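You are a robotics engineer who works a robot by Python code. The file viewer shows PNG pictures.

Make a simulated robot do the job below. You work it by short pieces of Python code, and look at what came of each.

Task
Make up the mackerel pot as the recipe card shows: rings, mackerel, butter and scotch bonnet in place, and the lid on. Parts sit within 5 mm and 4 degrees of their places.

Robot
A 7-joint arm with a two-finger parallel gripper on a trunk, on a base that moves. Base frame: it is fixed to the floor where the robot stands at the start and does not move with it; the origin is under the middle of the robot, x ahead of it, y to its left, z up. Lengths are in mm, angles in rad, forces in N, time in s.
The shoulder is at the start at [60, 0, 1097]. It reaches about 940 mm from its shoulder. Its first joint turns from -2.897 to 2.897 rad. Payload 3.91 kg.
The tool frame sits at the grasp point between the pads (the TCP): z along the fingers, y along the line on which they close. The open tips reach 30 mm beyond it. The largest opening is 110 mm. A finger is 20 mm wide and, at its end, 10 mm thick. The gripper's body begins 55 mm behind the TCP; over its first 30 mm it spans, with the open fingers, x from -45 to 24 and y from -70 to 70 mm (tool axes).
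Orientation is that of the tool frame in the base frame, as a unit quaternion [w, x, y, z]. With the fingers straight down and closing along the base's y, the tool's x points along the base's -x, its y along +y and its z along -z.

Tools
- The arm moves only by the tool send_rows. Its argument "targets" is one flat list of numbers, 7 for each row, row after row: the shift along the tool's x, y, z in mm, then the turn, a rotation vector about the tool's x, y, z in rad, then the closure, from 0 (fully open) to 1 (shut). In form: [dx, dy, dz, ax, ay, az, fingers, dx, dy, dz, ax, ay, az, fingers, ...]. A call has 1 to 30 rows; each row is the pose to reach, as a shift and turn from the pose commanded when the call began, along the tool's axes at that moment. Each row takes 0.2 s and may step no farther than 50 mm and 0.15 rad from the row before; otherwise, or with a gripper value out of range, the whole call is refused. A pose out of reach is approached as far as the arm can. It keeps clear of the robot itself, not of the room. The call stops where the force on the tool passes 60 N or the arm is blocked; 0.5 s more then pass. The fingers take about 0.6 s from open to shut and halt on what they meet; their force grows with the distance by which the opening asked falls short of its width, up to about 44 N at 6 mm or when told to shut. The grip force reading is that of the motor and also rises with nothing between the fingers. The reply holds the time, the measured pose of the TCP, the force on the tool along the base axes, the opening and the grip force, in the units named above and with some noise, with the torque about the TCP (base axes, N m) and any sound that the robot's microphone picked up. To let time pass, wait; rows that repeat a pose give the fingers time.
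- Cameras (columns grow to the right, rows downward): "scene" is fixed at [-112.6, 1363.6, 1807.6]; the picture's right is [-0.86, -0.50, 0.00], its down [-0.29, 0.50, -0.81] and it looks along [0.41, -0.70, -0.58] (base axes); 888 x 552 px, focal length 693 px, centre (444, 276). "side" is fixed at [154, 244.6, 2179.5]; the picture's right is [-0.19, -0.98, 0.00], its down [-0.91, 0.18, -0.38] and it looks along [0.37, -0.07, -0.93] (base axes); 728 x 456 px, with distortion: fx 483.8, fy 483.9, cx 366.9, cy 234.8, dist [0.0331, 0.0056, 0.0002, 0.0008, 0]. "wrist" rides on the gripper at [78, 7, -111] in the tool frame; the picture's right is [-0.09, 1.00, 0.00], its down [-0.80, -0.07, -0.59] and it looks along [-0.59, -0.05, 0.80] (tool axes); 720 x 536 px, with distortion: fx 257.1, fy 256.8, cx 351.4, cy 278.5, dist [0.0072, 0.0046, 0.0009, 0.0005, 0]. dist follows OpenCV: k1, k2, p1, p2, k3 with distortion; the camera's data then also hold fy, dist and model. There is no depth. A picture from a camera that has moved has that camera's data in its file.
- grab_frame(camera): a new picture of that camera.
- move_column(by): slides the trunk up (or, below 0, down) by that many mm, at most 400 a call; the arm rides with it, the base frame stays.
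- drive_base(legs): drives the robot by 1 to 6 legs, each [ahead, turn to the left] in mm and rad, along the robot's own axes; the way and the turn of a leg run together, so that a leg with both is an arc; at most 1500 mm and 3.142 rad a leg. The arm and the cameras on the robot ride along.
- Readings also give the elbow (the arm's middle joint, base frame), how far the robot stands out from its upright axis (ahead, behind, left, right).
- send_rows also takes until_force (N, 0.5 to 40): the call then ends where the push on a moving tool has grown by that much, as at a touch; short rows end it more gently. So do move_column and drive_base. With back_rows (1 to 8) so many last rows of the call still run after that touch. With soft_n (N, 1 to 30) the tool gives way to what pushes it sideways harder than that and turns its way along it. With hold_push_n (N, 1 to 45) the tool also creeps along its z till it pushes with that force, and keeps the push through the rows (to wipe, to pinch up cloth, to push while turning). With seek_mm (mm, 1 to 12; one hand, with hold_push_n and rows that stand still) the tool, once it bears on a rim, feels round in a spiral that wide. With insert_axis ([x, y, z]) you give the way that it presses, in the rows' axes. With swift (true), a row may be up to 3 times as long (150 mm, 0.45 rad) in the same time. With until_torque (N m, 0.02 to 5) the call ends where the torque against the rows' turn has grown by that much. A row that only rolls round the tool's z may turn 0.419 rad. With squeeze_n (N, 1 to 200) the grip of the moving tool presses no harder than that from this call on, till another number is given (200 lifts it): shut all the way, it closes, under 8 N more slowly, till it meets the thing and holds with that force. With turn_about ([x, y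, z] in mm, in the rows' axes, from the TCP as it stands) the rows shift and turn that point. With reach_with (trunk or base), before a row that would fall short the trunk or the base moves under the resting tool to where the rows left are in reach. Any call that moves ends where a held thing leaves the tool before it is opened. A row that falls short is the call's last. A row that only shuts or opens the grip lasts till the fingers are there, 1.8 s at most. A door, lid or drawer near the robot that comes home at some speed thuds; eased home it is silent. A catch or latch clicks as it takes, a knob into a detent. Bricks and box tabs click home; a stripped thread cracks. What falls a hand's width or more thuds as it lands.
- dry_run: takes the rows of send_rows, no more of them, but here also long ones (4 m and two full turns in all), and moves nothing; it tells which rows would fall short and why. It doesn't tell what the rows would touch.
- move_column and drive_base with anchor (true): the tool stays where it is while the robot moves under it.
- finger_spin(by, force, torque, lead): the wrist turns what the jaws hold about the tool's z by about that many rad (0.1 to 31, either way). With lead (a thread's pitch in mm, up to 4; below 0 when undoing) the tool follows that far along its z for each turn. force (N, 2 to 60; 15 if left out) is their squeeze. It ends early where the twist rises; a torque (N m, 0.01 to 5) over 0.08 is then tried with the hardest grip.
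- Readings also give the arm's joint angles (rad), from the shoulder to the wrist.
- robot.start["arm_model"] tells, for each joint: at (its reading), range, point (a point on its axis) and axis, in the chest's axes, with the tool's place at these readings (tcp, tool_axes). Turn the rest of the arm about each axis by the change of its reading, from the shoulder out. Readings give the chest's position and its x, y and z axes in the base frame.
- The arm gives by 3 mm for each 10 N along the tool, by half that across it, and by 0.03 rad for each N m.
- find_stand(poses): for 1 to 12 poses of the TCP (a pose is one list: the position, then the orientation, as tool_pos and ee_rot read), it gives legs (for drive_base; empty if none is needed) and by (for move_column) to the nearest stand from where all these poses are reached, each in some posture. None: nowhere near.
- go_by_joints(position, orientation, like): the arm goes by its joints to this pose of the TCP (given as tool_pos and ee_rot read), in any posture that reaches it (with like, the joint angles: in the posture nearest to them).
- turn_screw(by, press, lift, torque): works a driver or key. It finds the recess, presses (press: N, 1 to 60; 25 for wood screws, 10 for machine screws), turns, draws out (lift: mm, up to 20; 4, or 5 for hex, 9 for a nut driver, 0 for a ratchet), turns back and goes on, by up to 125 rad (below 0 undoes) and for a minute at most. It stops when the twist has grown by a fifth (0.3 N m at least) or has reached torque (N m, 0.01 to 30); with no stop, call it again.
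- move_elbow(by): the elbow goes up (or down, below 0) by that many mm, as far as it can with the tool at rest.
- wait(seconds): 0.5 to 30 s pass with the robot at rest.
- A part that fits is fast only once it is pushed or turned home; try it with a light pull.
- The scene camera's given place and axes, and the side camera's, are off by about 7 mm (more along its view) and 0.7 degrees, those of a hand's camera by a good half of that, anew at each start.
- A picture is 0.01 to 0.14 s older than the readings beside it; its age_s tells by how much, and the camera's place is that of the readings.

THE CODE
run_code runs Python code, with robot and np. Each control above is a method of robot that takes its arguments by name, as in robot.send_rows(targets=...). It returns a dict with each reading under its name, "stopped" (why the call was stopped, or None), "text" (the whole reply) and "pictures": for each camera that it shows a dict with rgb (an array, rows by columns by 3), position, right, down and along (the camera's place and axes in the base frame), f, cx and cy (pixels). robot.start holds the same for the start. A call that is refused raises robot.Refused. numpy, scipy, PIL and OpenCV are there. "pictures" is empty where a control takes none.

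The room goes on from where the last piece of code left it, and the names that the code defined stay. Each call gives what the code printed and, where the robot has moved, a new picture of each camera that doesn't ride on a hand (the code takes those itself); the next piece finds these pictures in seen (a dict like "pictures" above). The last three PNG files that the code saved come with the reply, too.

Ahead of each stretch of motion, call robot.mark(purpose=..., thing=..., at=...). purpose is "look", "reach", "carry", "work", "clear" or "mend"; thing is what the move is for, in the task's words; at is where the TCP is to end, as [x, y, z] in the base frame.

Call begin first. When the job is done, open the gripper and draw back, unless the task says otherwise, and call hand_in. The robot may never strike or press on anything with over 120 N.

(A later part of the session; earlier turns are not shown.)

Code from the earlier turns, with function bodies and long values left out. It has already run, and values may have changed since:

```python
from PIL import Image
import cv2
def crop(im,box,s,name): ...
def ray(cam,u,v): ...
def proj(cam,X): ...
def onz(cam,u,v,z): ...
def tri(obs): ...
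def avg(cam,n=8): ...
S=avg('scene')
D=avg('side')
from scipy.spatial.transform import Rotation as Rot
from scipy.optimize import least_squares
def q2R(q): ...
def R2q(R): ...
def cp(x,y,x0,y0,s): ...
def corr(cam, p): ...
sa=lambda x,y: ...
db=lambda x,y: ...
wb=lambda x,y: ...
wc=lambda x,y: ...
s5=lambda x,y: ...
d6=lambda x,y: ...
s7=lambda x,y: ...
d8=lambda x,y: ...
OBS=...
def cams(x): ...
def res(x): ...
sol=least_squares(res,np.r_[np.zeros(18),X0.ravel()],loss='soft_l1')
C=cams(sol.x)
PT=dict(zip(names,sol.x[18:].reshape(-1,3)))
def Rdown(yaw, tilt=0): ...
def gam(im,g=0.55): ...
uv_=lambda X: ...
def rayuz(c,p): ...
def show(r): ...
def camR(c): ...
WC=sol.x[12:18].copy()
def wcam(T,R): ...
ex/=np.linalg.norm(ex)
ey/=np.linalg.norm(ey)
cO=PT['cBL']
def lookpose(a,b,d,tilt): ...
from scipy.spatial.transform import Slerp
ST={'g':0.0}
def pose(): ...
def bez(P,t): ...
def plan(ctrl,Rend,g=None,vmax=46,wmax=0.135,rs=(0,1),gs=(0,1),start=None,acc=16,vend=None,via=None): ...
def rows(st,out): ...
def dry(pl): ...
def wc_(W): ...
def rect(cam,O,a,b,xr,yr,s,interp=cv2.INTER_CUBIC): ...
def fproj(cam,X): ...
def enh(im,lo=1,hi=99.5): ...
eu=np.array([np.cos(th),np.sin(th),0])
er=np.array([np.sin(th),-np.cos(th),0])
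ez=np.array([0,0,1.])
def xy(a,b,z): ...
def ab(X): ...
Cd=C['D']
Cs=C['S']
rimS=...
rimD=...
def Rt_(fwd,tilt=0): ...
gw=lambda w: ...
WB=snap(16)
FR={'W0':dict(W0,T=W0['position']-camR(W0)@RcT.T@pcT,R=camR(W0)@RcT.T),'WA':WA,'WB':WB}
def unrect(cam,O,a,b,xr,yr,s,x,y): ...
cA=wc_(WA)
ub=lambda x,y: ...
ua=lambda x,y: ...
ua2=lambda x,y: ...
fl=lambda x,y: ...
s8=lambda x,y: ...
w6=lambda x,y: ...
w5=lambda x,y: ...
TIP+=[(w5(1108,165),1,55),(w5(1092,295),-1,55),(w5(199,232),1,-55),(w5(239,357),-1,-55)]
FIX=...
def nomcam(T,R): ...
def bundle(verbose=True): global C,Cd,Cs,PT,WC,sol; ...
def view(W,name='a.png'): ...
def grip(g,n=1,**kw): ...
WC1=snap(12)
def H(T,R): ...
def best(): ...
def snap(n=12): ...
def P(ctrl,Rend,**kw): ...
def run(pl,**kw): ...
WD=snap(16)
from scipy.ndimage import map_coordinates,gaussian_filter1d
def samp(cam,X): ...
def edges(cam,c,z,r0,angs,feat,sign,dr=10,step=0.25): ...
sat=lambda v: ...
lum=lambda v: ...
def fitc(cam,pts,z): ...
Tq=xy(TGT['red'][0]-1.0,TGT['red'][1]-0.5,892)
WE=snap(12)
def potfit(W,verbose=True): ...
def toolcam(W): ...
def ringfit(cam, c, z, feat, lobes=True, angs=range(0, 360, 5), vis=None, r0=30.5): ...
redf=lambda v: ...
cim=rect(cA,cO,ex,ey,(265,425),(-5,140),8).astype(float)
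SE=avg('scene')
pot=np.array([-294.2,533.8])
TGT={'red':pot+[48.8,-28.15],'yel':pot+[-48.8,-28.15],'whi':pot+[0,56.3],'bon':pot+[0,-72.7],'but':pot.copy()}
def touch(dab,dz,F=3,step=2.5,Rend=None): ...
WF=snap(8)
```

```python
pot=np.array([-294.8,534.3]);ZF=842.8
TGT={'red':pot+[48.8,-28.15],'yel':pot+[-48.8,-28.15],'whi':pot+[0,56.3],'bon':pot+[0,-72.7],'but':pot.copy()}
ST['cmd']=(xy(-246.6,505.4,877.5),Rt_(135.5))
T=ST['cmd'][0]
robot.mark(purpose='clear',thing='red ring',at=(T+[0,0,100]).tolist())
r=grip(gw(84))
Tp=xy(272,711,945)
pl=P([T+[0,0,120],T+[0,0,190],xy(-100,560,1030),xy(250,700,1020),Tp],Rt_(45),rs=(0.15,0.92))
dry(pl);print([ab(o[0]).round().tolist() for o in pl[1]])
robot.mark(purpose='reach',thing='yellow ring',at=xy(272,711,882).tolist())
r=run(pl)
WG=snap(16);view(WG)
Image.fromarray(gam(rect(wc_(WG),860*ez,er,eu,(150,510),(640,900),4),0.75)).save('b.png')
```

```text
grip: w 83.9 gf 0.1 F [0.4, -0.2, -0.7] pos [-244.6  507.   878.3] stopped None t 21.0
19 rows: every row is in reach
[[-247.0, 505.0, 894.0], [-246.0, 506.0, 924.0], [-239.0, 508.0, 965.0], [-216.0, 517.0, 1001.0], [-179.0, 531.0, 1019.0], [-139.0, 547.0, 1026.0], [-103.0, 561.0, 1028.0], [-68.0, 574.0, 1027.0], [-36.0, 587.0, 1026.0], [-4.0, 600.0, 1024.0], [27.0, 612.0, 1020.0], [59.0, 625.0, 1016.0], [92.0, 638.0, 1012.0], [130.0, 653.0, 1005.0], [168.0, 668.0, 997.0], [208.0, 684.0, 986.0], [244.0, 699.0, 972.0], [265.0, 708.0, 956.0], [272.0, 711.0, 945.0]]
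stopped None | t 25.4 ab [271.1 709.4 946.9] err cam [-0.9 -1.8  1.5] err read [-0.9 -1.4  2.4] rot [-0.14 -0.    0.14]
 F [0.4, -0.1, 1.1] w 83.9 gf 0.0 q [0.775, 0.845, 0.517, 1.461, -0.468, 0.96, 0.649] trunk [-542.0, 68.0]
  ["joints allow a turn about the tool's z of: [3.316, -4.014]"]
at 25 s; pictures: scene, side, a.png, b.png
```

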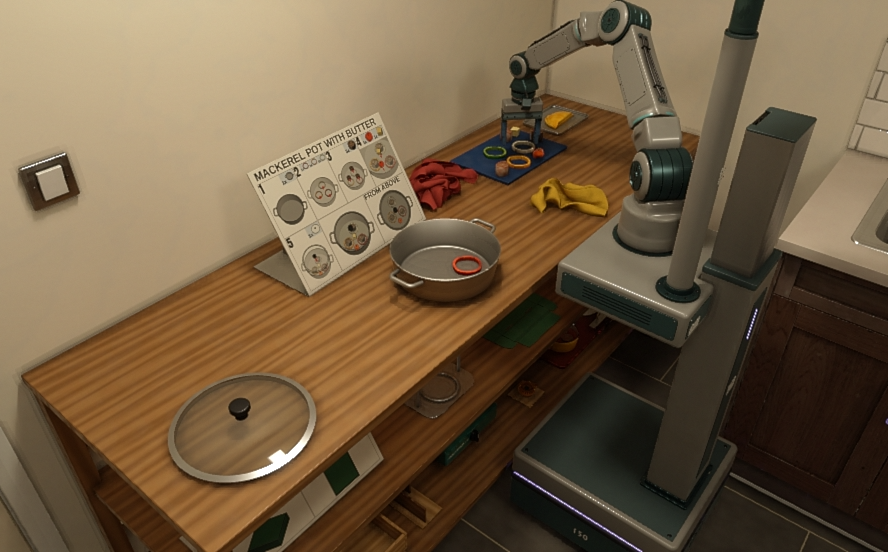

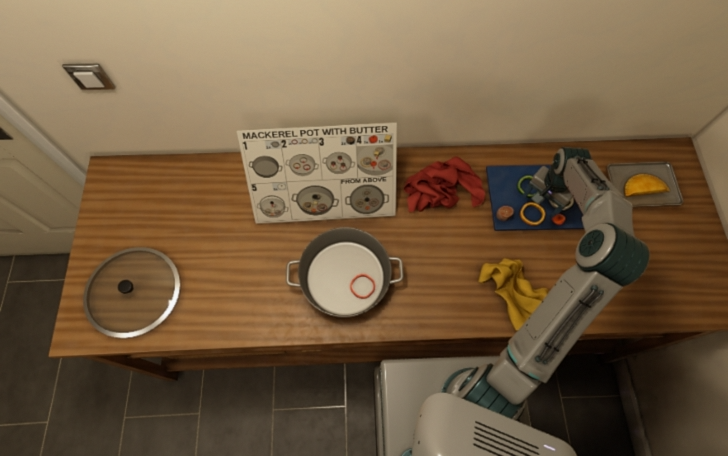

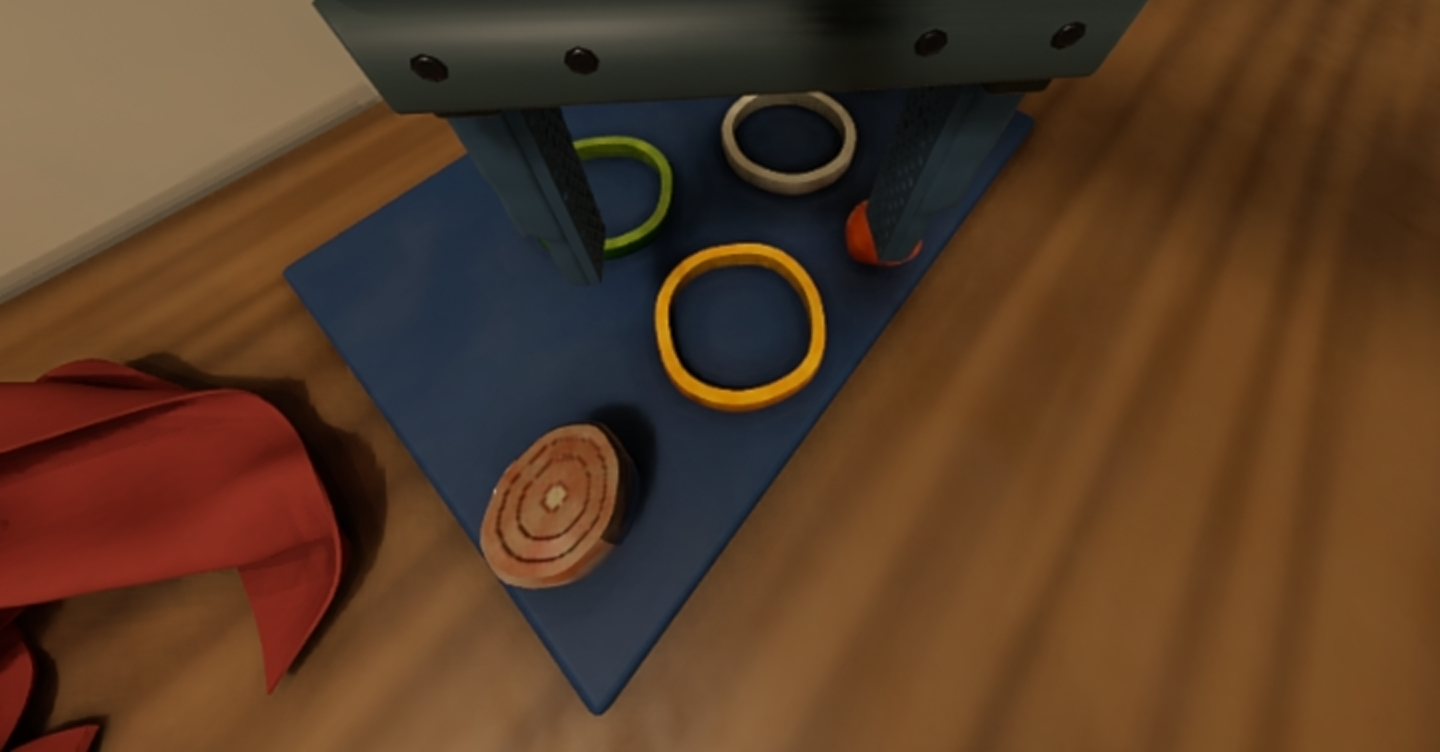

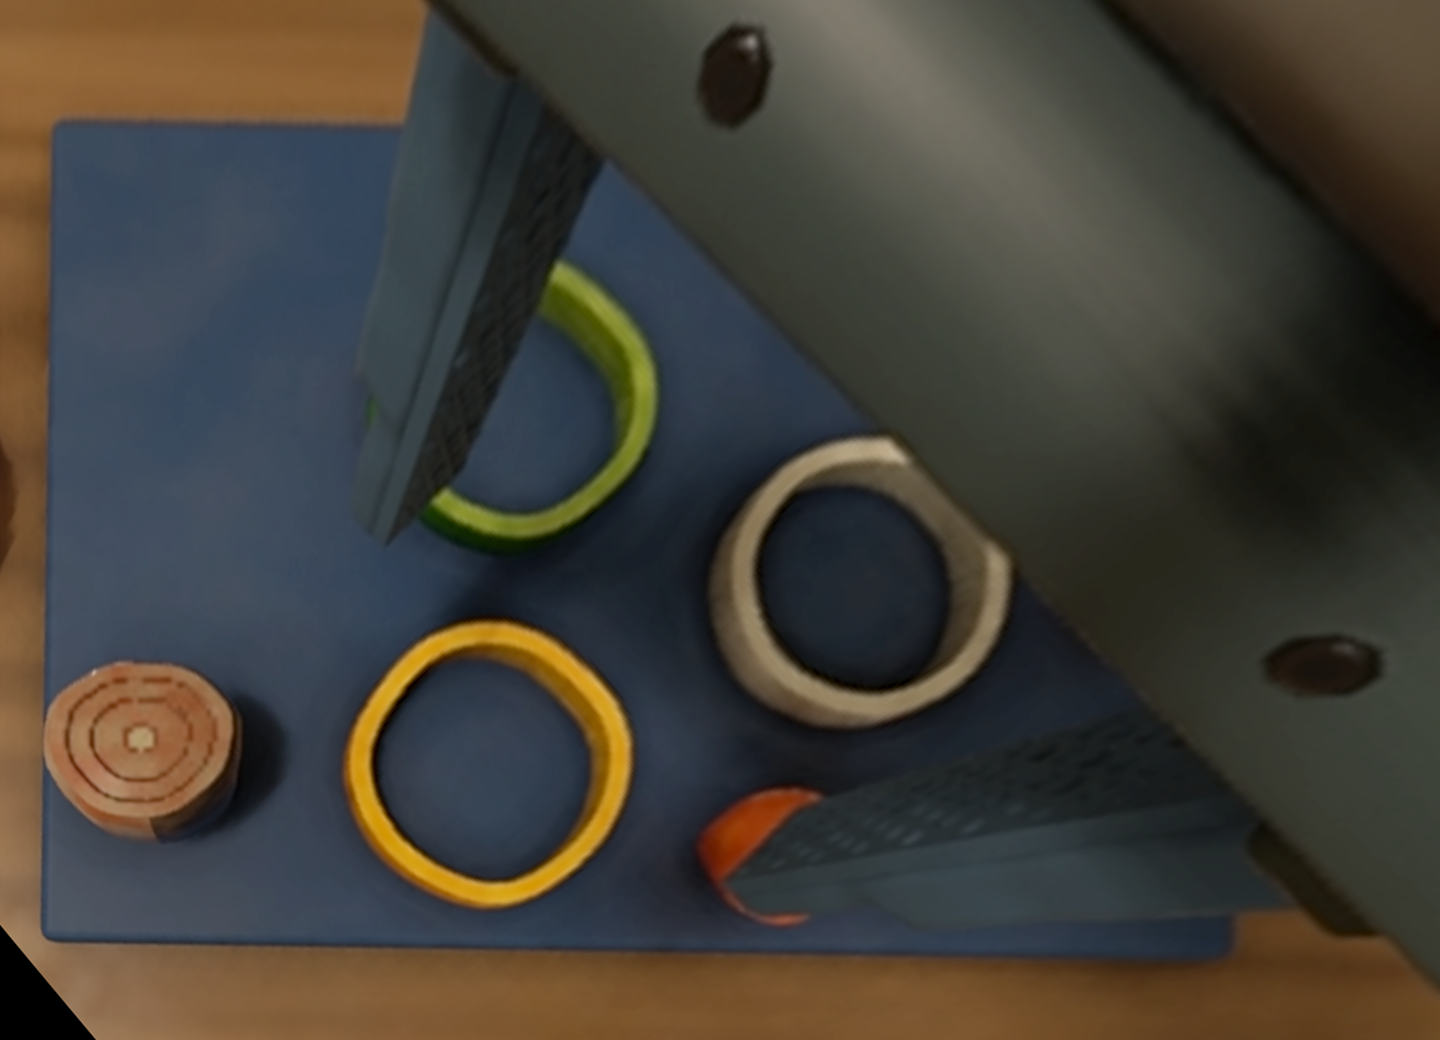

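```python
cG=wc_(WG);ug=lambda x,y:unrect(cG,860*ez,er,eu,(150,510),(640,900),4,x,y)
FR.update(WG=WG,WD=WD,WE=WE,WF=WF)
OBS['brdFL']['WG']=ug(53,119);OBS['brdNL']['WG']=ug(42,941);OBS['brdNR']['WG']=ug(1231,959);OBS['m1']['WG']=ug(140,738);OBS['yel']['WG']=ug(492.5,760);OBS['green']['WG']=ug(518,392)
OBS['whi']['WG']=ug(873,574)
OBS['m1']['WC1']=fl(214,634);OBS['brdFL']['WC1']=fl(748,119);OBS['cBR']['WD']=fl(1101,192);OBS['cBR']['WE']=fl(1230,79);OBS['cBR']['WF']=fl(1258,57)
def potpts(W,z,r0,feat,sg):
    c=wc_(W);T,R=W['T'],W['R'];w=W['w']/2
    hull=[cv2.convexHull(fproj(c,T+np.array([(sx*11,s_*y,z_) for sx in(1,-1) for y,z_ in[(w-2,32),(w+12,32),(w+20,10),(w+24,-55),(w-2,-55)]])@R.T).astype(np.float32)) for s_ in(1,-1)]
    vis=lambda p:p[1]<318 and all(cv2.pointPolygonTest(h,(float(p[0]),float(p[1])),False)<0 for h in hull)
    e=[x for x in edges(c,pot,z,r0,range(0,360,3),feat,sg,dr=5) if vis(x[0])]
    if len(e)<8: return []
    gm=np.percentile([x[1] for x in e],70);return [x[0] for x in e if x[1]>0.4*gm]
RIM={k:np.array(potpts(FR[k],911.4,127.9,sat,1))[::2] for k in ['WD','WE','WF']}
def rays(cam,pts):
    K=np.array([[cam['f'],0,cam['cx']],[0,cam.get('fy',cam['f']),cam['cy']],[0,0,1.]])
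    p=cv2.undistortPoints(np.array(pts,float).reshape(-1,1,2),K,np.array(cam.get('dist',np.zeros(5)),float))[:,0]
    return np.c_[p,np.ones(len(p))]@np.array([cam['right'],cam['down'],cam['along']])
def onzs(cam,pts,z):
    r=rays(cam,pts);o=np.array(cam['position']);X=o+r*((z-o[2])/r[:,2])[:,None];return np.c_[X@er,X@eu]
def bundle(verbose=True):
    global WC,C,PT,Cs,Cd,sol,DT,RIMX
    CAM={'S':S,'D':D,'T':nomcam(np.zeros(3),np.eye(3))};CAM.update({k:nomcam(W['T'],W['R']) for k,W in FR.items()})
    names=list(OBS);fk=list(FR);nf=len(fk);o=24+3*nf
    def cams(x):
        Cc={c:corr(CAM[c],x[0:6] if c=='S' else x[6:12] if c=='D' else x[12:18]) for c in CAM}
        for i,k in enumerate(fk): Cc[k]['position']=Cc[k]['position']+x[24+3*i:27+3*i]
        return Cc
    x0=np.r_[sol.x[:20],pot,911.4,127.9,np.zeros(3*nf)]
    C0=cams(x0);X0=np.array([tri([(C0[c],*uv) for c,uv in OBS[n].items()])[0] for n in names])
    by={c:([i for i,n in enumerate(names) if c in OBS[n]],np.array([OBS[n][c] for n in names if c in OBS[n]])) for c in CAM if any(c in OBS[n] for n in names)}
    def res(x):
        C=cams(x);X=x[o:].reshape(-1,3);r=[]
        for c,(ii,uv) in by.items(): r+=list(((fproj(C[c],X[ii])-uv)/(0.4 if c in ('S','D') else 0.6)).ravel())
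        for c,Xi,uv in FIX: r+=list((fproj(C[c],Xi)[0]-uv)/0.7)
        r+=list(((fproj(C['T'],np.array([[sx*x[18],y,x[19]] for uv,sx,y in TIP]))-np.array([t[0] for t in TIP]))/0.5).ravel())
        for k,p in RIM.items(): r+=list((np.linalg.norm(onzs(C[k],p,x[22])-x[20:22],axis=1)-x[23])/0.5)
        r+=list((np.linalg.norm(onzs(C['D'],rimD,x[22])-x[20:22],axis=1)-x[23])/2)+list((np.linalg.norm(onzs(C['S'],rimS,x[22])-x[20:22],axis=1)-x[23])/2.5)
        r+=list(x[:18]/np.array([5,5,8,.5,.5,.5]*2+[3,3,4,.3,.3,.3]));r+=[(x[18]-9.5)/1,(x[19]-30)/0.5];r+=list(x[24:o]/0.6)
        return np.array(r)
    sol=least_squares(res,np.r_[x0,X0.ravel()],loss='soft_l1',max_nfev=30)
    C=cams(sol.x);PT=dict(zip(names,sol.x[o:].reshape(-1,3)));WC=sol.x[12:18].copy();Cs,Cd=C['S'],C['D'];DT=dict(zip(fk,sol.x[24:o].reshape(-1,3)));RIMX=sol.x[20:24]
    sd=np.sqrt(np.diag(np.linalg.inv(sol.jac.T@sol.jac)))
    print(sol.x[:18].reshape(3,6),sol.x[18:24],round(sol.cost,1),'sd',sd[12:24]);print({k:v.round(1).tolist() for k,v in DT.items()})
    if verbose:
        for i,n in enumerate(names):
            if any(c[0]=='W' for c in OBS[n]): print(n,ab(PT[n]).round(1),'sd',sd[o+3*i:o+3+3*i].round(1),{c:(fproj(C[c],PT[n])[0]-uv).round(1).tolist() for c,uv in OBS[n].items()})
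import time;t0=time.time();bundle();print(time.time()-t0)
```

```text
[[-4.13  3.56 10.17 -0.49 -0.34 -0.36]
 [ 1.15 -0.22  3.82  0.01  0.5  -0.53]
 [ 1.31 -3.32 -1.17  0.32 -0.27 -0.37]] [   9.29   29.25 -293.89  534.13  912.93  127.36] 49.3 sd [0.32 0.66 0.72 0.13 0.09 0.07 0.17 0.85 0.61 0.56 1.09 0.45]
{'W0': [-0.3, 0.2, 0.1], 'WA': [-0.3, 0.8, -1.1], 'WB': [-0.1, -0.5, -0.1], 'WC1': [-0.3, -0.3, -0.8], 'WG': [1.6, 0.8, 0.2], 'WD': [0.1, 0.3, 0.2], 'WE': [0.4, -0.7, 0.4], 'WF': [-0.2, -0.7, 0.8]}
hRn [-139.8  506.5  903.8] sd [1.  1.  1.4] {'S': [0.1, -0.1], 'D': [-0.2, 0.0], 'W0': [-0.1, 0.0]}
hRf [-139.1  562.9  903.4] sd [1.5 1.1 1.4] {'S': [-0.5, 0.0], 'D': [0.4, 0.6], 'W0': [0.0, 0.2]}
cKnob [-222.9  756.9  897.1] sd [1.3 0.8 1.6] {'S': [-0.1, 0.3], 'D': [0.3, -0.3], 'W0': [0.4, 0.1], 'WA': [-0.1, -0.1]}
cBon [-222.4  741.6  871.9] sd [1.2 0.8 1.7] {'S': [-0.1, 0.3], 'D': [0.2, -0.2], 'W0': [0.6, -0.2], 'WA': [-0.1, 0.0]}
cBR [-138.4  725.9  843.3] sd [0.7 0.7 1.1] {'S': [0.2, -0.1], 'D': [-0.5, -0.0], 'WA': [0.7, -0.5], 'WB': [-0.3, -0.2], 'WD': [0.3, -0.0], 'WE': [-0.2, 0.8], 'WF': [-1.6, -0.3]}
cloth [172.3 364.4 851.4] sd [1.2 1.  2.3] {'S': [-0.9, -1.2], 'D': [-0.2, 0.3], 'W0': [-0.2, -0.6]}
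m1 [186.3 710.3 882.9] sd [0.5 0.6 1.1] {'S': [0.4, -0.3], 'D': [-0.1, -0.1], 'WB': [0.3, 0.1], 'WG': [0.3, -0.1], 'WC1': [-0.2, -0.2]}
brdNL [156.5 666.4 848.5] sd [0.6 0.6 1.2] {'S': [0.0, 0.1], 'D': [0.4, 0.5], 'WB': [0.1, 0.2], 'WG': [0.1, 0.1]}
brdNR [470.8 661.6 850.9] sd [0.9 2.1 1.8] {'S': [0.4, 0.1], 'D': [-0.2, -0.1], 'WG': [0.0, 0.1]}
red [196.3 833.1 860.5] sd [0.8 0.7 1.6] {'S': [0.2, 0.0], 'D': [-0.2, -0.1], 'WB': [-0.0, 0.0]}
yel [272.3 711.2 860.5] sd [0.9 1.1 2. ] {'S': [-0.1, -0.0], 'D': [-0.2, -0.0], 'WG': [-0.2, 0.0]}
whi [368.4 758.3 859.6] sd [1.3 2.2 2.4] {'S': [-0.2, -0.0], 'D': [0.0, 0.1], 'WG': [-0.0, 0.0]}
cKnob2 [-373.9  760.9  916.6] sd [1.2 1.  1.6] {'WA': [-0.0, 0.0], 'S': [0.1, 0.0], 'D': [-0.2, -0.1]}
green [277.6 802.6 861.5] sd [0.7 0.8 1.6] {'WB': [-0.2, -0.3], 'S': [-0.0, -0.1], 'D': [-0.1, -0.0], 'WG': [0.5, -0.2]}
brdFL [159.6 884.3 848. ] sd [1.1 0.7 1.5] {'WB': [-0.4, -0.2], 'D': [0.4, -0.1], 'S': [-0.5, 0.0], 'WG': [0.0, 0.1], 'WC1': [0.6, -0.0]}
10.133782148361206
at 25 s; pictures: none, as the robot has not moved
```

```python
Tg=xy(273.3,711.3,881.5)
robot.mark(purpose='reach',thing='yellow ring',at=Tg.tolist())
r=run(P([Tg+[0,0,30],Tg],Rt_(44.5),acc=12))
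r=grip(1,squeeze_n=12)
WH=snap(8);view(WH,'a.png')
assert 63<r['gripper_width']<70
T=ST['cmd'][0]
Tq=xy(TGT['yel'][0]+0.7,TGT['yel'][1]+1,887)
pl=P([T+[0,0,150],xy(150,660,1040),xy(-250,520,1040),Tq+[0,0,190],Tq+[0,0,130],Tq],Rt_(45))
dry(pl);print([ab(o[0]).round().tolist() for o in pl[1]])
```

```text
stopped None | t 26.5 ab [273.  710.5 882.3] err cam [ 0.2 -0.8  1.7] err read [-0.7 -0.8  0. ] rot [-0.1   0.05  0.09]
 F [-0.4, 0.8, 0.0] w 83.9 gf 0.1 q [0.757, 0.949, 0.487, 1.464, -0.527, 0.859, 0.695] trunk [-542.0, 68.0]
  ["joints allow a turn about the tool's z of: [3.316, -4.014]"]
grip: w 67.9 gf 10.0 F [0.3, 0.4, 0.0] pos [273.8 710.6 883. ] stopped None t 28.0
21 rows: every row is in reach
[[273.0, 711.0, 899.0], [266.0, 708.0, 928.0], [243.0, 700.0, 963.0], [209.0, 687.0, 987.0], [171.0, 673.0, 1002.0], [131.0, 658.0, 1013.0], [91.0, 644.0, 1021.0], [50.0, 630.0, 1027.0], [8.0, 615.0, 1032.0], [-34.0, 601.0, 1036.0], [-76.0, 587.0, 1039.0], [-116.0, 574.0, 1040.0], [-159.0, 560.0, 1041.0], [-201.0, 547.0, 1040.0], [-243.0, 535.0, 1037.0], [-283.0, 523.0, 1029.0], [-320.0, 513.0, 1008.0], [-339.0, 508.0, 969.0], [-343.0, 507.0, 928.0], [-343.0, 507.0, 900.0], [-343.0, 507.0, 887.0]]
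at 28 s; pictures: scene, side, a.png
```

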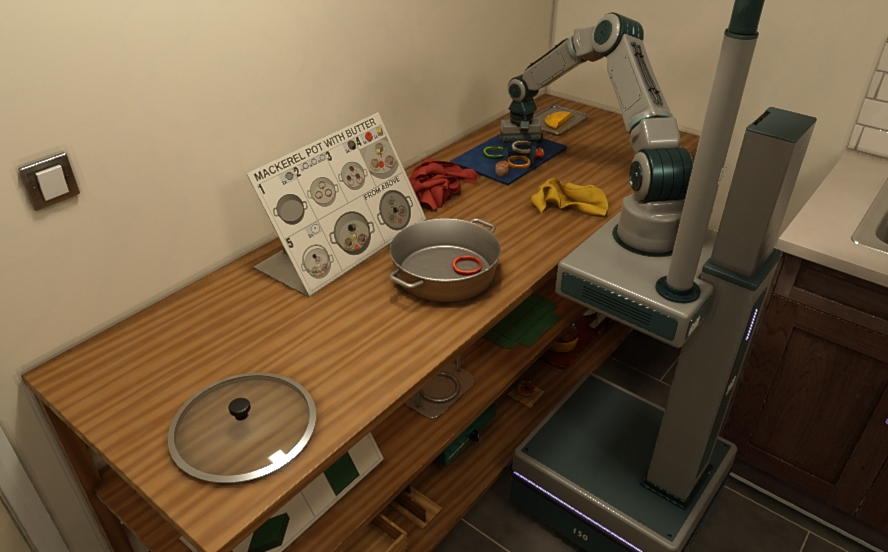

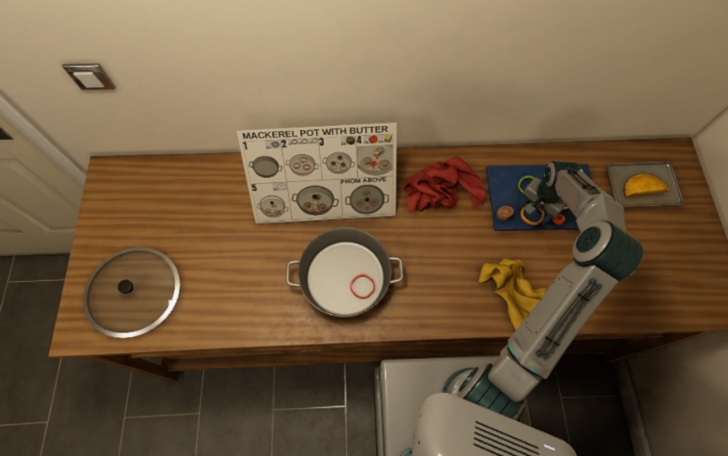

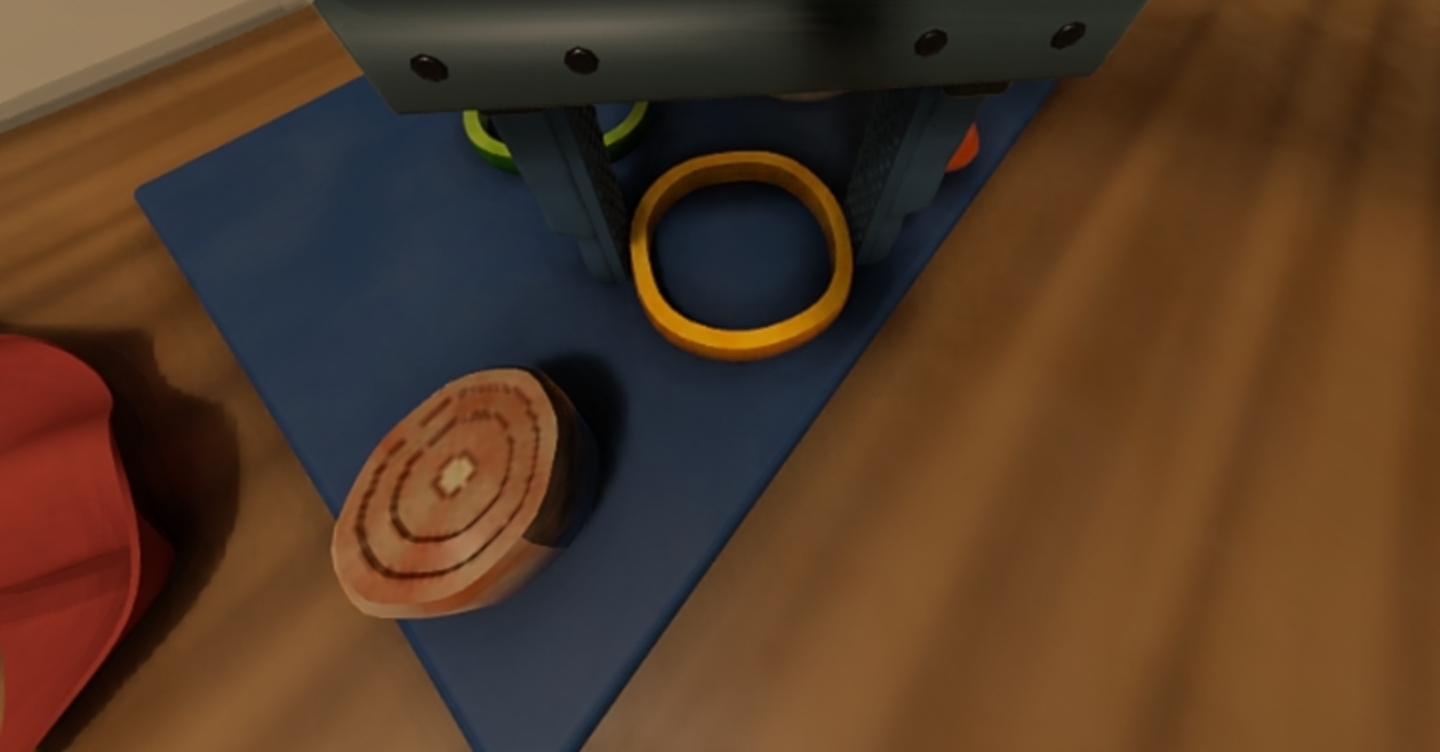

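```python
pot=np.array([-294.2,534.1])
TGT={'red':pot+[48.8,-28.15],'yel':pot+[-48.8,-28.15],'whi':pot+[0,56.3],'bon':pot+[0,-72.7],'but':pot.copy()}
Tq=xy(TGT['yel'][0]+0.5,TGT['yel'][1]+0.5,884)
pl=P([T+[0,0,150],xy(150,660,1020),xy(-250,520,1020),Tq+[0,0,180],Tq+[0,0,130],Tq],Rt_(45))
robot.mark(purpose='carry',thing='yellow ring',at=xy(*TGT['yel'],876).tolist())
r=run(pl)
WI=snap(12);view(WI)
def potrel(W):
    # pot middle as this one view sees it, scaled by the rim's known radius
    c=wc_(W);p=potpts(W,912.9,127.4,sat,1)
    s=least_squares(lambda x:np.linalg.norm(onzs(c,p,x[2])-x[:2],axis=1)-127.4,np.r_[pot,912.9],loss='soft_l1',f_scale=0.3)
    print('pot in this view',s.x,len(p),np.median(abs(s.fun)).round(2));return s.x
def floorrel(W):
    c=wc_(W);p=potpts(W,846,107.8,lum,-1)
    s=least_squares(lambda x:np.linalg.norm(onzs(c,p,x[2])-x[:2],axis=1)-107.8,np.r_[pot,846],loss='soft_l1',f_scale=0.3)
    print('floor in this view',s.x,len(p),np.median(abs(s.fun)).round(2));return s.x
for W in (WD,WE,WF,WI): potrel(W);floorrel(W)
yelf=lambda v:(v[:,0]-v[:,2])/(v.sum(1)+30)
f=ringfit(wc_(WI),ab(WI['T'])[:2],WI['T'][2]-22.5,yelf);print(f,ab(WI['T']))
Image.fromarray(gam(rect(wc_(WI),(WI['T'][2]-22.5)*ez,er,eu,(TGT['yel'][0]-60,TGT['yel'][0]+60),(TGT['yel'][1]-60,TGT['yel'][1]+60),8),.8)).save('b.png')
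```

```text
stopped None | t 32.4 ab [-340.2  507.1  883.8] err cam [1.9 0.3 0.2] err read [ 2.6  1.1 -0.6] rot [-0.13 -0.22 -0.02]
 F [-0.1, -0.5, 0.1] w 67.3 gf 8.2 q [-0.407, 0.759, 0.539, 1.915, -0.637, 0.642, 2.135] trunk [-542.0, 68.0]
  ["joints allow a turn about the tool's z of: [2.269, -5.585]"]
pot in this view [-293.67  534.12  912.61] 65 0.15
floor in this view [-292.99  534.68  847.82] 93 0.31
pot in this view [-294.64  533.57  912.4 ] 42 0.08
floor in this view [-294.23  533.85  845.83] 60 0.15
pot in this view [-294.58  534.24  912.13] 38 0.07
floor in this view [-294.16  534.6   845.49] 59 0.2
pot in this view [-292.28  533.45  913.62] 42 0.06
floor in this view [-291.76  533.18  846.87] 59 0.18
(array([-340.1 ,  506.72,   34.21,    4.65,    0.02,   18.68]), 0.38, 45, 27) [-340.22  507.14  883.81]
at 32 s; pictures: scene, side, a.png, b.png
```

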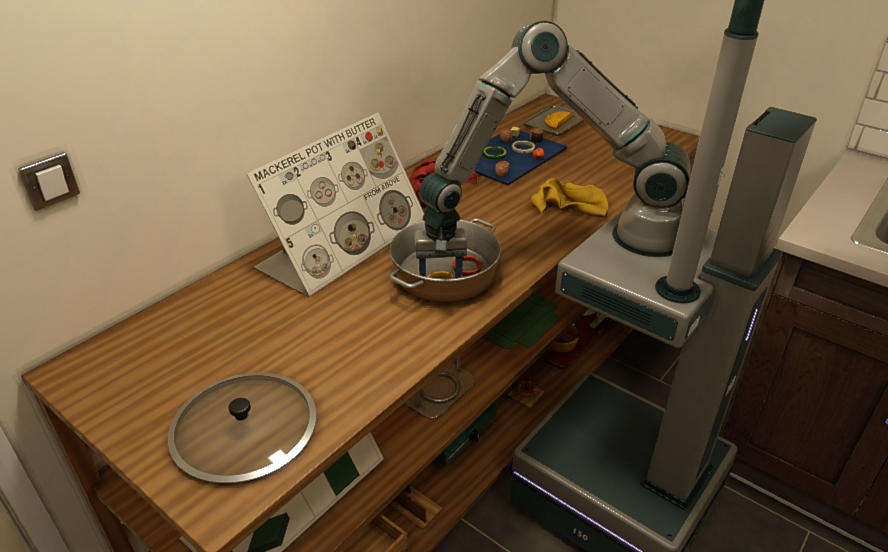

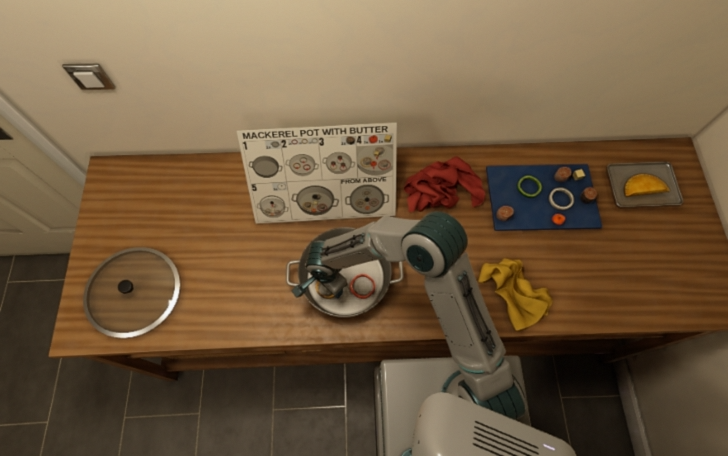

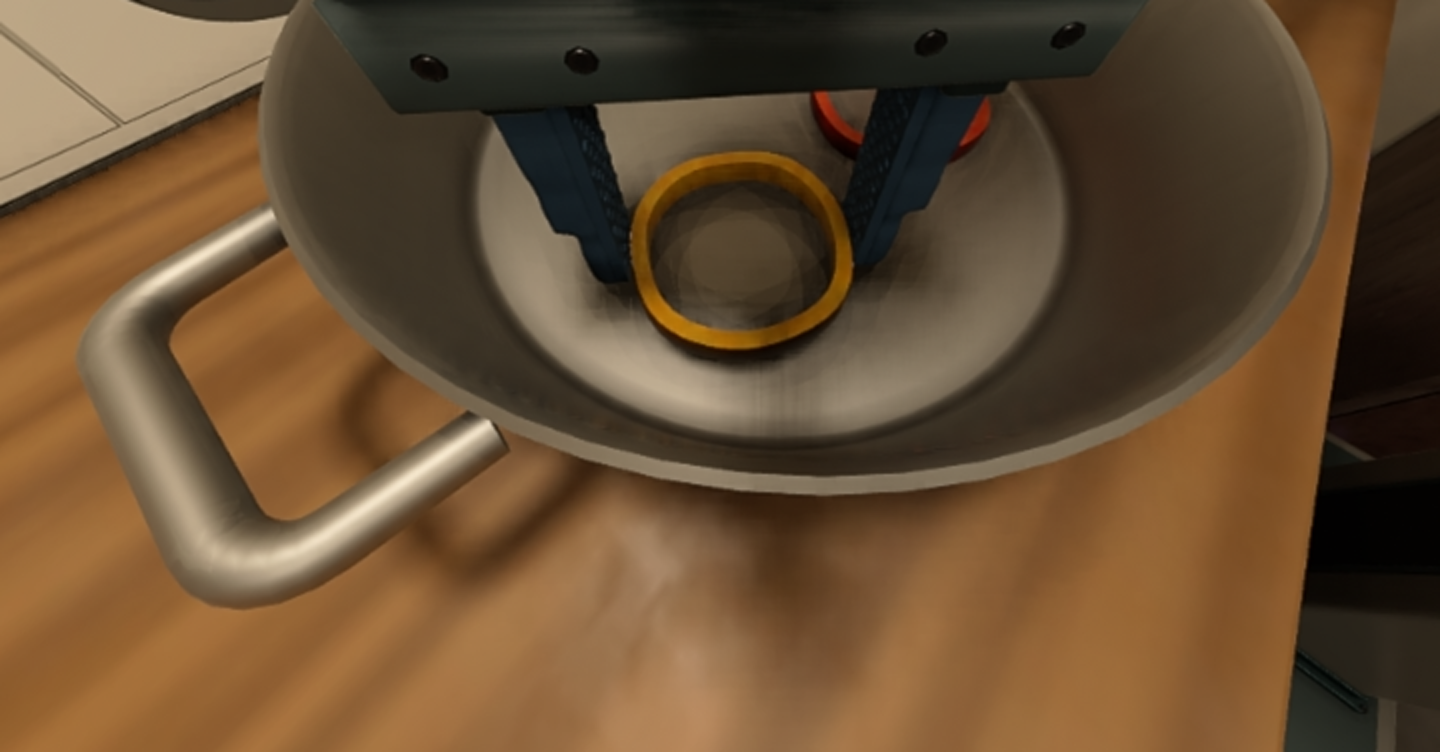

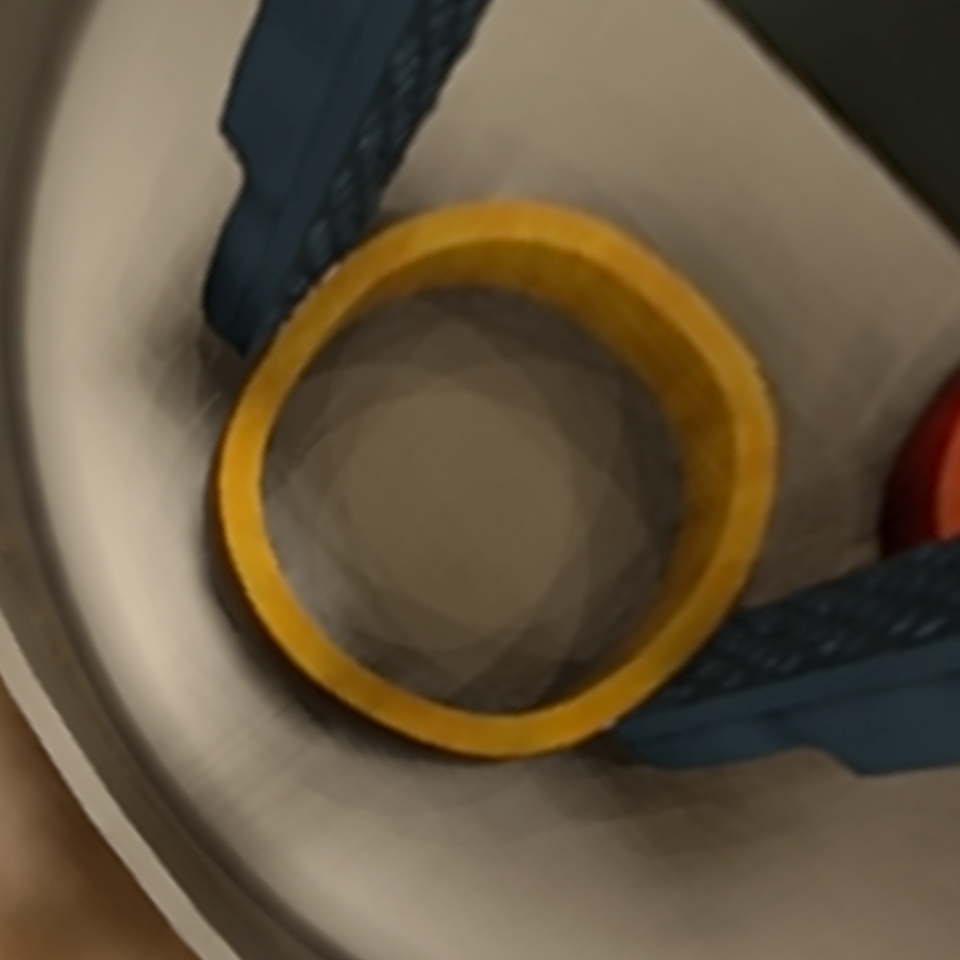

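```python
def midline(img,c0,r0,dr,feat):
    # radius of the top face's middle, by angle
    F=feat(img.astype(float));Q=[]
    for a in np.radians(range(0,360,4)):
        rr=np.arange(r0-dr,r0+dr,.5);v=gaussian_filter1d(map_coordinates(F,[c0[1]-rr*np.sin(a),c0[0]+rr*np.cos(a)],order=1),2)
        t=v.min()+0.7*(v.max()-v.min());k=rr[v>t];Q.append((a,(k.min()+k.max())/2))
    Q=np.array(Q);A=np.c_[np.ones(len(Q)),*[f(n*Q[:,0]) for n in(1,2,3,4) for f in(np.cos,np.sin)]]
    x=least_squares(lambda x:A@x-Q[:,1],np.r_[r0,np.zeros(8)],loss='soft_l1',f_scale=1).x
    print('r',x[0].round(1),'c',x[1:3].round(1),'h2',x[3:5].round(1),'h3',x[5:7].round(1),'h4',np.hypot(*x[7:9]).round(1),'phase',(np.degrees(np.arctan2(x[8],x[7]))/4).round(1))
    return x
fy_=lambda im:im[...,0]-im[...,2]
i1=rect(wc_(WI),(WI['T'][2]-22.5)*ez,er,eu,(TGT['yel'][0]-60,TGT['yel'][0]+60),(TGT['yel'][1]-60,TGT['yel'][1]+60),8)
i2=rect(wc_(WG),860*ez,er,eu,(272-60,272+60),(711-60,711+60),8)
midline(i1,(498,478),255,45,fy_);midline(i2,(482,482),255,45,fy_)
i3=cv2.resize(cim[725-149:725+149,444-149:444+149],(960,960),interpolation=cv2.INTER_CUBIC).clip(0,255).astype(np.uint8)
midline(i3,(480,480),325,45,fy_)
Image.fromarray(np.hstack([i1,i2])).resize((1440,720)).save('a.png')
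```

```text
r 250.9 c [-2.1 -0.3] h2 [-0.1  5.7] h3 [-0.5  0.9] h4 5.9 phase 6.6
r 255.1 c [  0.2 -14.5] h2 [-0.5  0.1] h3 [ 0.4 -0.7] h4 5.5 phase 5.7
r 327.2 c [ 2.1 -3.2] h2 [-0.  0.] h3 [-0.4 -0.4] h4 7.0 phase 0.1
at 32 s; pictures: a.png
```

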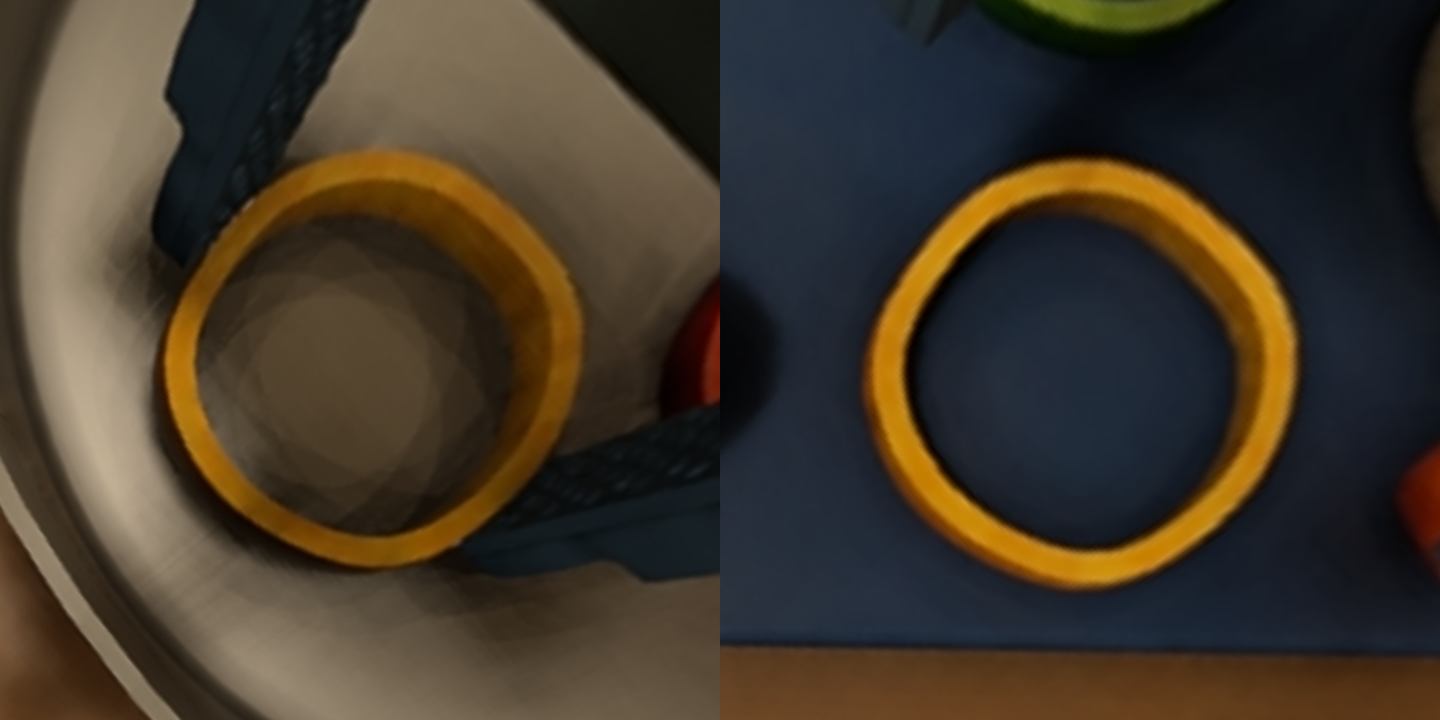

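```python
fr_=lambda im:im[...,0]-im[...,1]
def rimg(W,c,z,h=60,s=8): return rect(wc_(W),z*ez,er,eu,(c[0]-h,c[0]+h),(c[1]-h,c[1]+h),s)
print('red on board');midline(rimg(WB,(196,833),860),(480,480),255,45,fr_)
print('red set down');midline(rimg(WF,ab(WF['T']),WF['T'][2]-24.5),(480,480),255,45,fr_)
print('yellow gripped');midline(rimg(WH,ab(WH['T']),WH['T'][2]-22.5),(480,480),255,45,fy_)
r=touch((-1.3,-1.3),14,Rend=Rt_(45-6.2),F=2.5)
WJ=snap(8);view(WJ);potrel(WJ)
midline(rimg(WJ,ab(WJ['T']),WJ['T'][2]-22.5),(480,480),255,45,fy_);print(ab(WJ['T']))
```

```text
red on board
r 256.1 c [-3.1 -0. ] h2 [ 0.3 -0.2] h3 [0.4 0.7] h4 6.0 phase 0.2
red set down
r 248.6 c [ 2.5 -4.2] h2 [ 0.5 -7.1] h3 [1.2 0.4] h4 6.5 phase 0.9
yellow gripped
r 251.8 c [-7.  -9.5] h2 [-0.2  6.5] h3 [0.5 0.3] h4 5.5 phase 5.1
stopped stopped in row 6: the force on the tool changed by as much as was asked; the commanded pose now lies on the row's line, as far along as the tool got | t 34.1 ab [-343.9  505.5  874.9] err cam [0.8 0.2 5.6] err read [-1.   0.5  4.3] rot [-0.08 -0.1  -0.01]
 F [-0.7, 0.9, 1.1] w 67.3 gf 8.6 q [-0.447, 0.768, 0.496, 1.909, -0.613, 0.62, 2.229] trunk [-542.0, 68.0]
  ["joints allow a turn about the tool's z of: [2.269, -5.585]", "stopped in row 6: the force on the tool changed by as much as was asked; the commanded pose now lies on the row's line, as far along as the tool got"]
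pot in this view [-292.75  533.46  913.02] 36 0.08
r 251.1 c [-6.1 -7.4] h2 [1.5 5.2] h3 [-0.1  0.4] h4 5.8 phase -0.2
[-343.93  505.52  874.93]
at 34 s; pictures: scene, side, a.png
```

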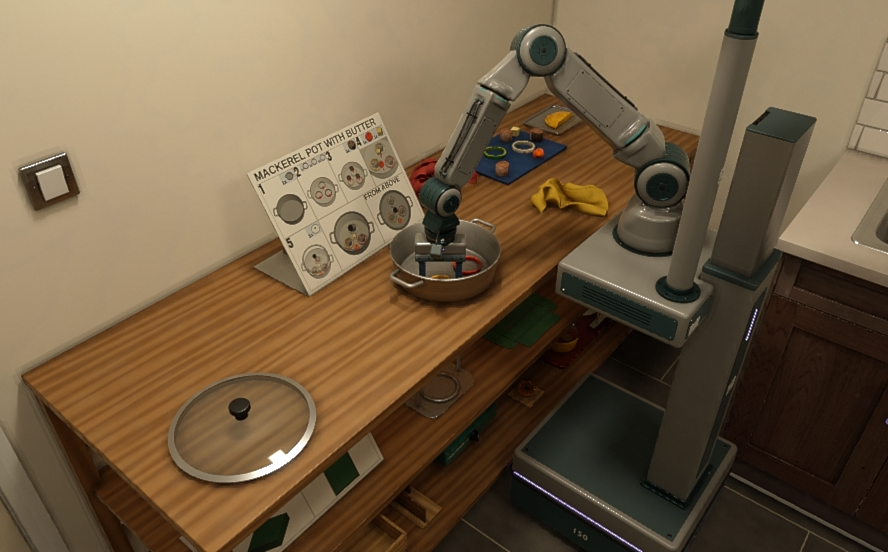

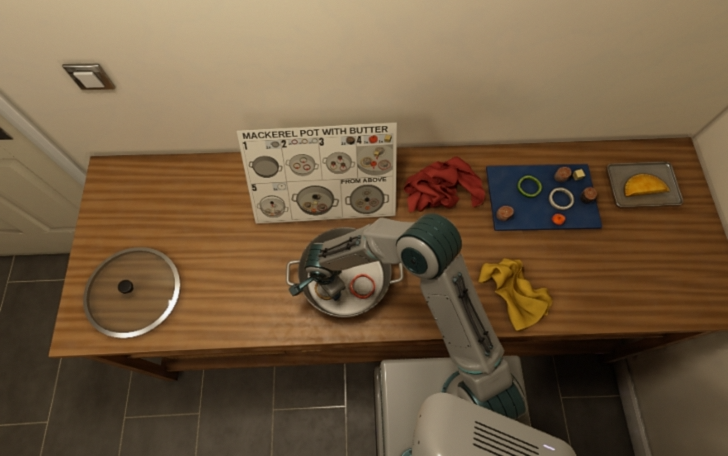

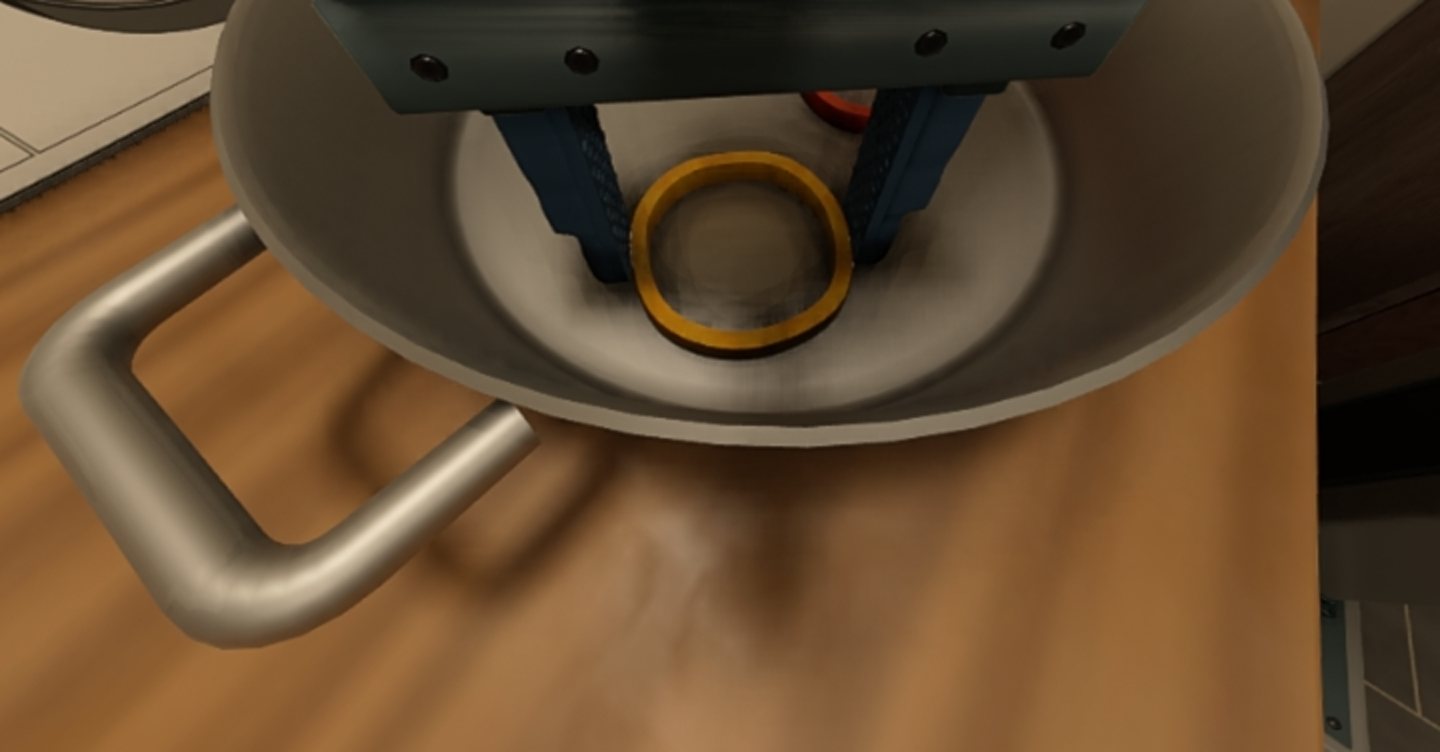

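```python
ST['cmd']=(xy(TGT['yel'][0]+0.5-1.3,TGT['yel'][1]+0.5-1.3,875.0),Rt_(45-6.2))
T,R=ST['cmd']
r=run(((T,R),[(T+2.7*er+0.6*eu+0.3*ez,R,1.0)]))
WK=snap(8);pr=potrel(WK);x=midline(rimg(WK,ab(WK['T']),WK['T'][2]-22.5),(480,480),255,45,fy_)
print('rel',ab(WK['T'])[:2]+x[1:3]/8-pr[:2])
```

```text
stopped None | t 34.7 ab [-340.8  505.6  875.3] err cam [ 0.5 -0.3 -0.2] err read [ 0.  -0.   0.2] rot [-0.17 -0.04  0.03]
 F [-0.6, 0.1, 1.2] w 67.3 gf 7.8 q [-0.44, 0.763, 0.494, 1.918, -0.613, 0.614, 2.225] trunk [-542.0, 68.0]
  ["joints allow a turn about the tool's z of: [2.269, -5.585]"]
pot in this view [-293.21  533.19  913.47] 38 0.11
r 251.3 c [-5.8 -7.5] h2 [1.6 5.1] h3 [-0.   0.4] h4 5.9 phase -0.1
rel [-48.35 -28.54]
at 35 s; pictures: scene, side
```

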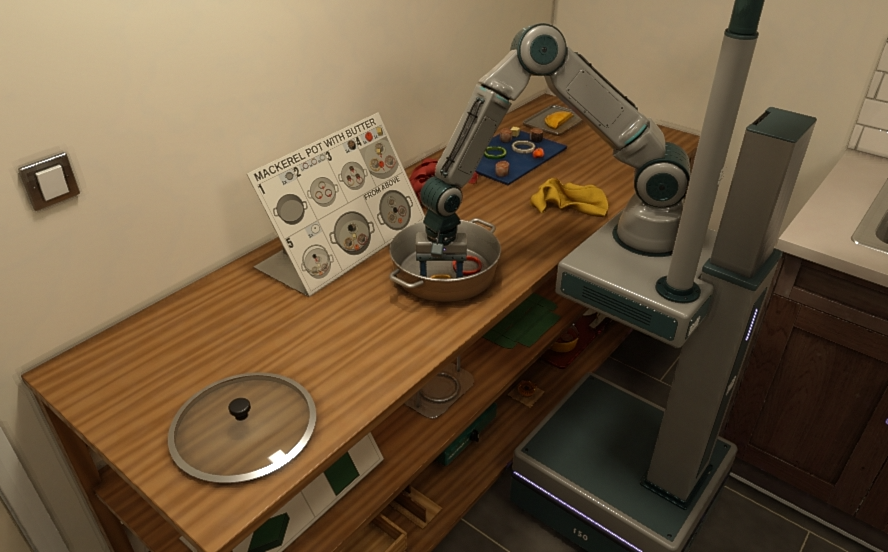

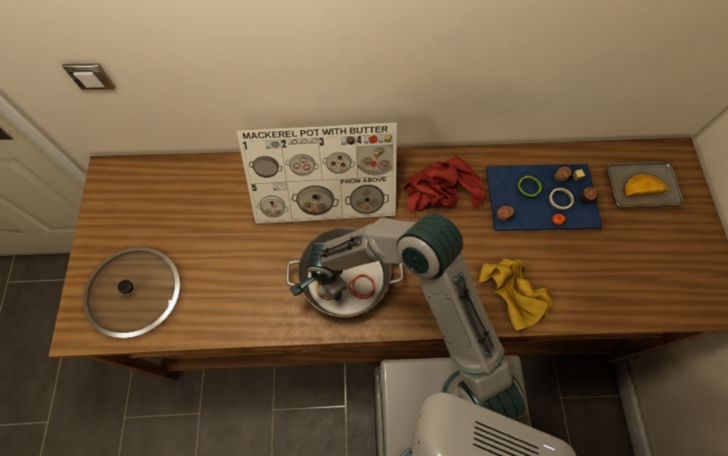

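```python
T=ST['cmd'][0]
robot.mark(purpose='clear',thing='yellow ring',at=(T+[0,0,100]).tolist())
r=grip(gw(83))
Tp=xy(368.5,758.3,945)
pl=P([T+[0,0,120],T+[0,0,180],xy(-150,540,1020),xy(340,745,1010),Tp],Rt_(120),rs=(0.15,0.92))
dry(pl)
robot.mark(purpose='reach',thing='white ring',at=xy(368.5,758.3,882).tolist())
r=run(pl)
WL=snap(16);view(WL)
Image.fromarray(gam(rect(wc_(WL),860*ez,er,eu,(220,520),(640,900),4),0.75)).save('b.png')
DL=avg('side',16);SL=avg('scene',16)
Image.fromarray(rect(dict(Cd,rgb=DL['rgb']),852*ez,er,eu,(pot[0]-130,pot[0]+130),(pot[1]-130,pot[1]+130),4)).save('c.png')
```

```text
grip: w 83.7 gf 0.0 F [-0.6, 0.7, 0.1] pos [-340.6  505.5  875.1] stopped None t 35.2
21 rows: every row is in reach
stopped None | t 39.9 ab [370.5 757.4 945.1] err cam [ 2.1 -1.3  0.1] err read [ 2.  -0.5  0.2] rot [ 0.04  0.09 -0.07]
 F [-0.2, -0.1, -0.7] w 83.7 gf 0.1 q [0.86, 1.15, 0.761, 0.948, -0.717, 1.269, -0.759] trunk [-542.0, 68.0]
  ["joints allow a turn about the tool's z of: [4.189, -2.269]"]
at 40 s; pictures: scene, side, a.png, b.png, c.png
```

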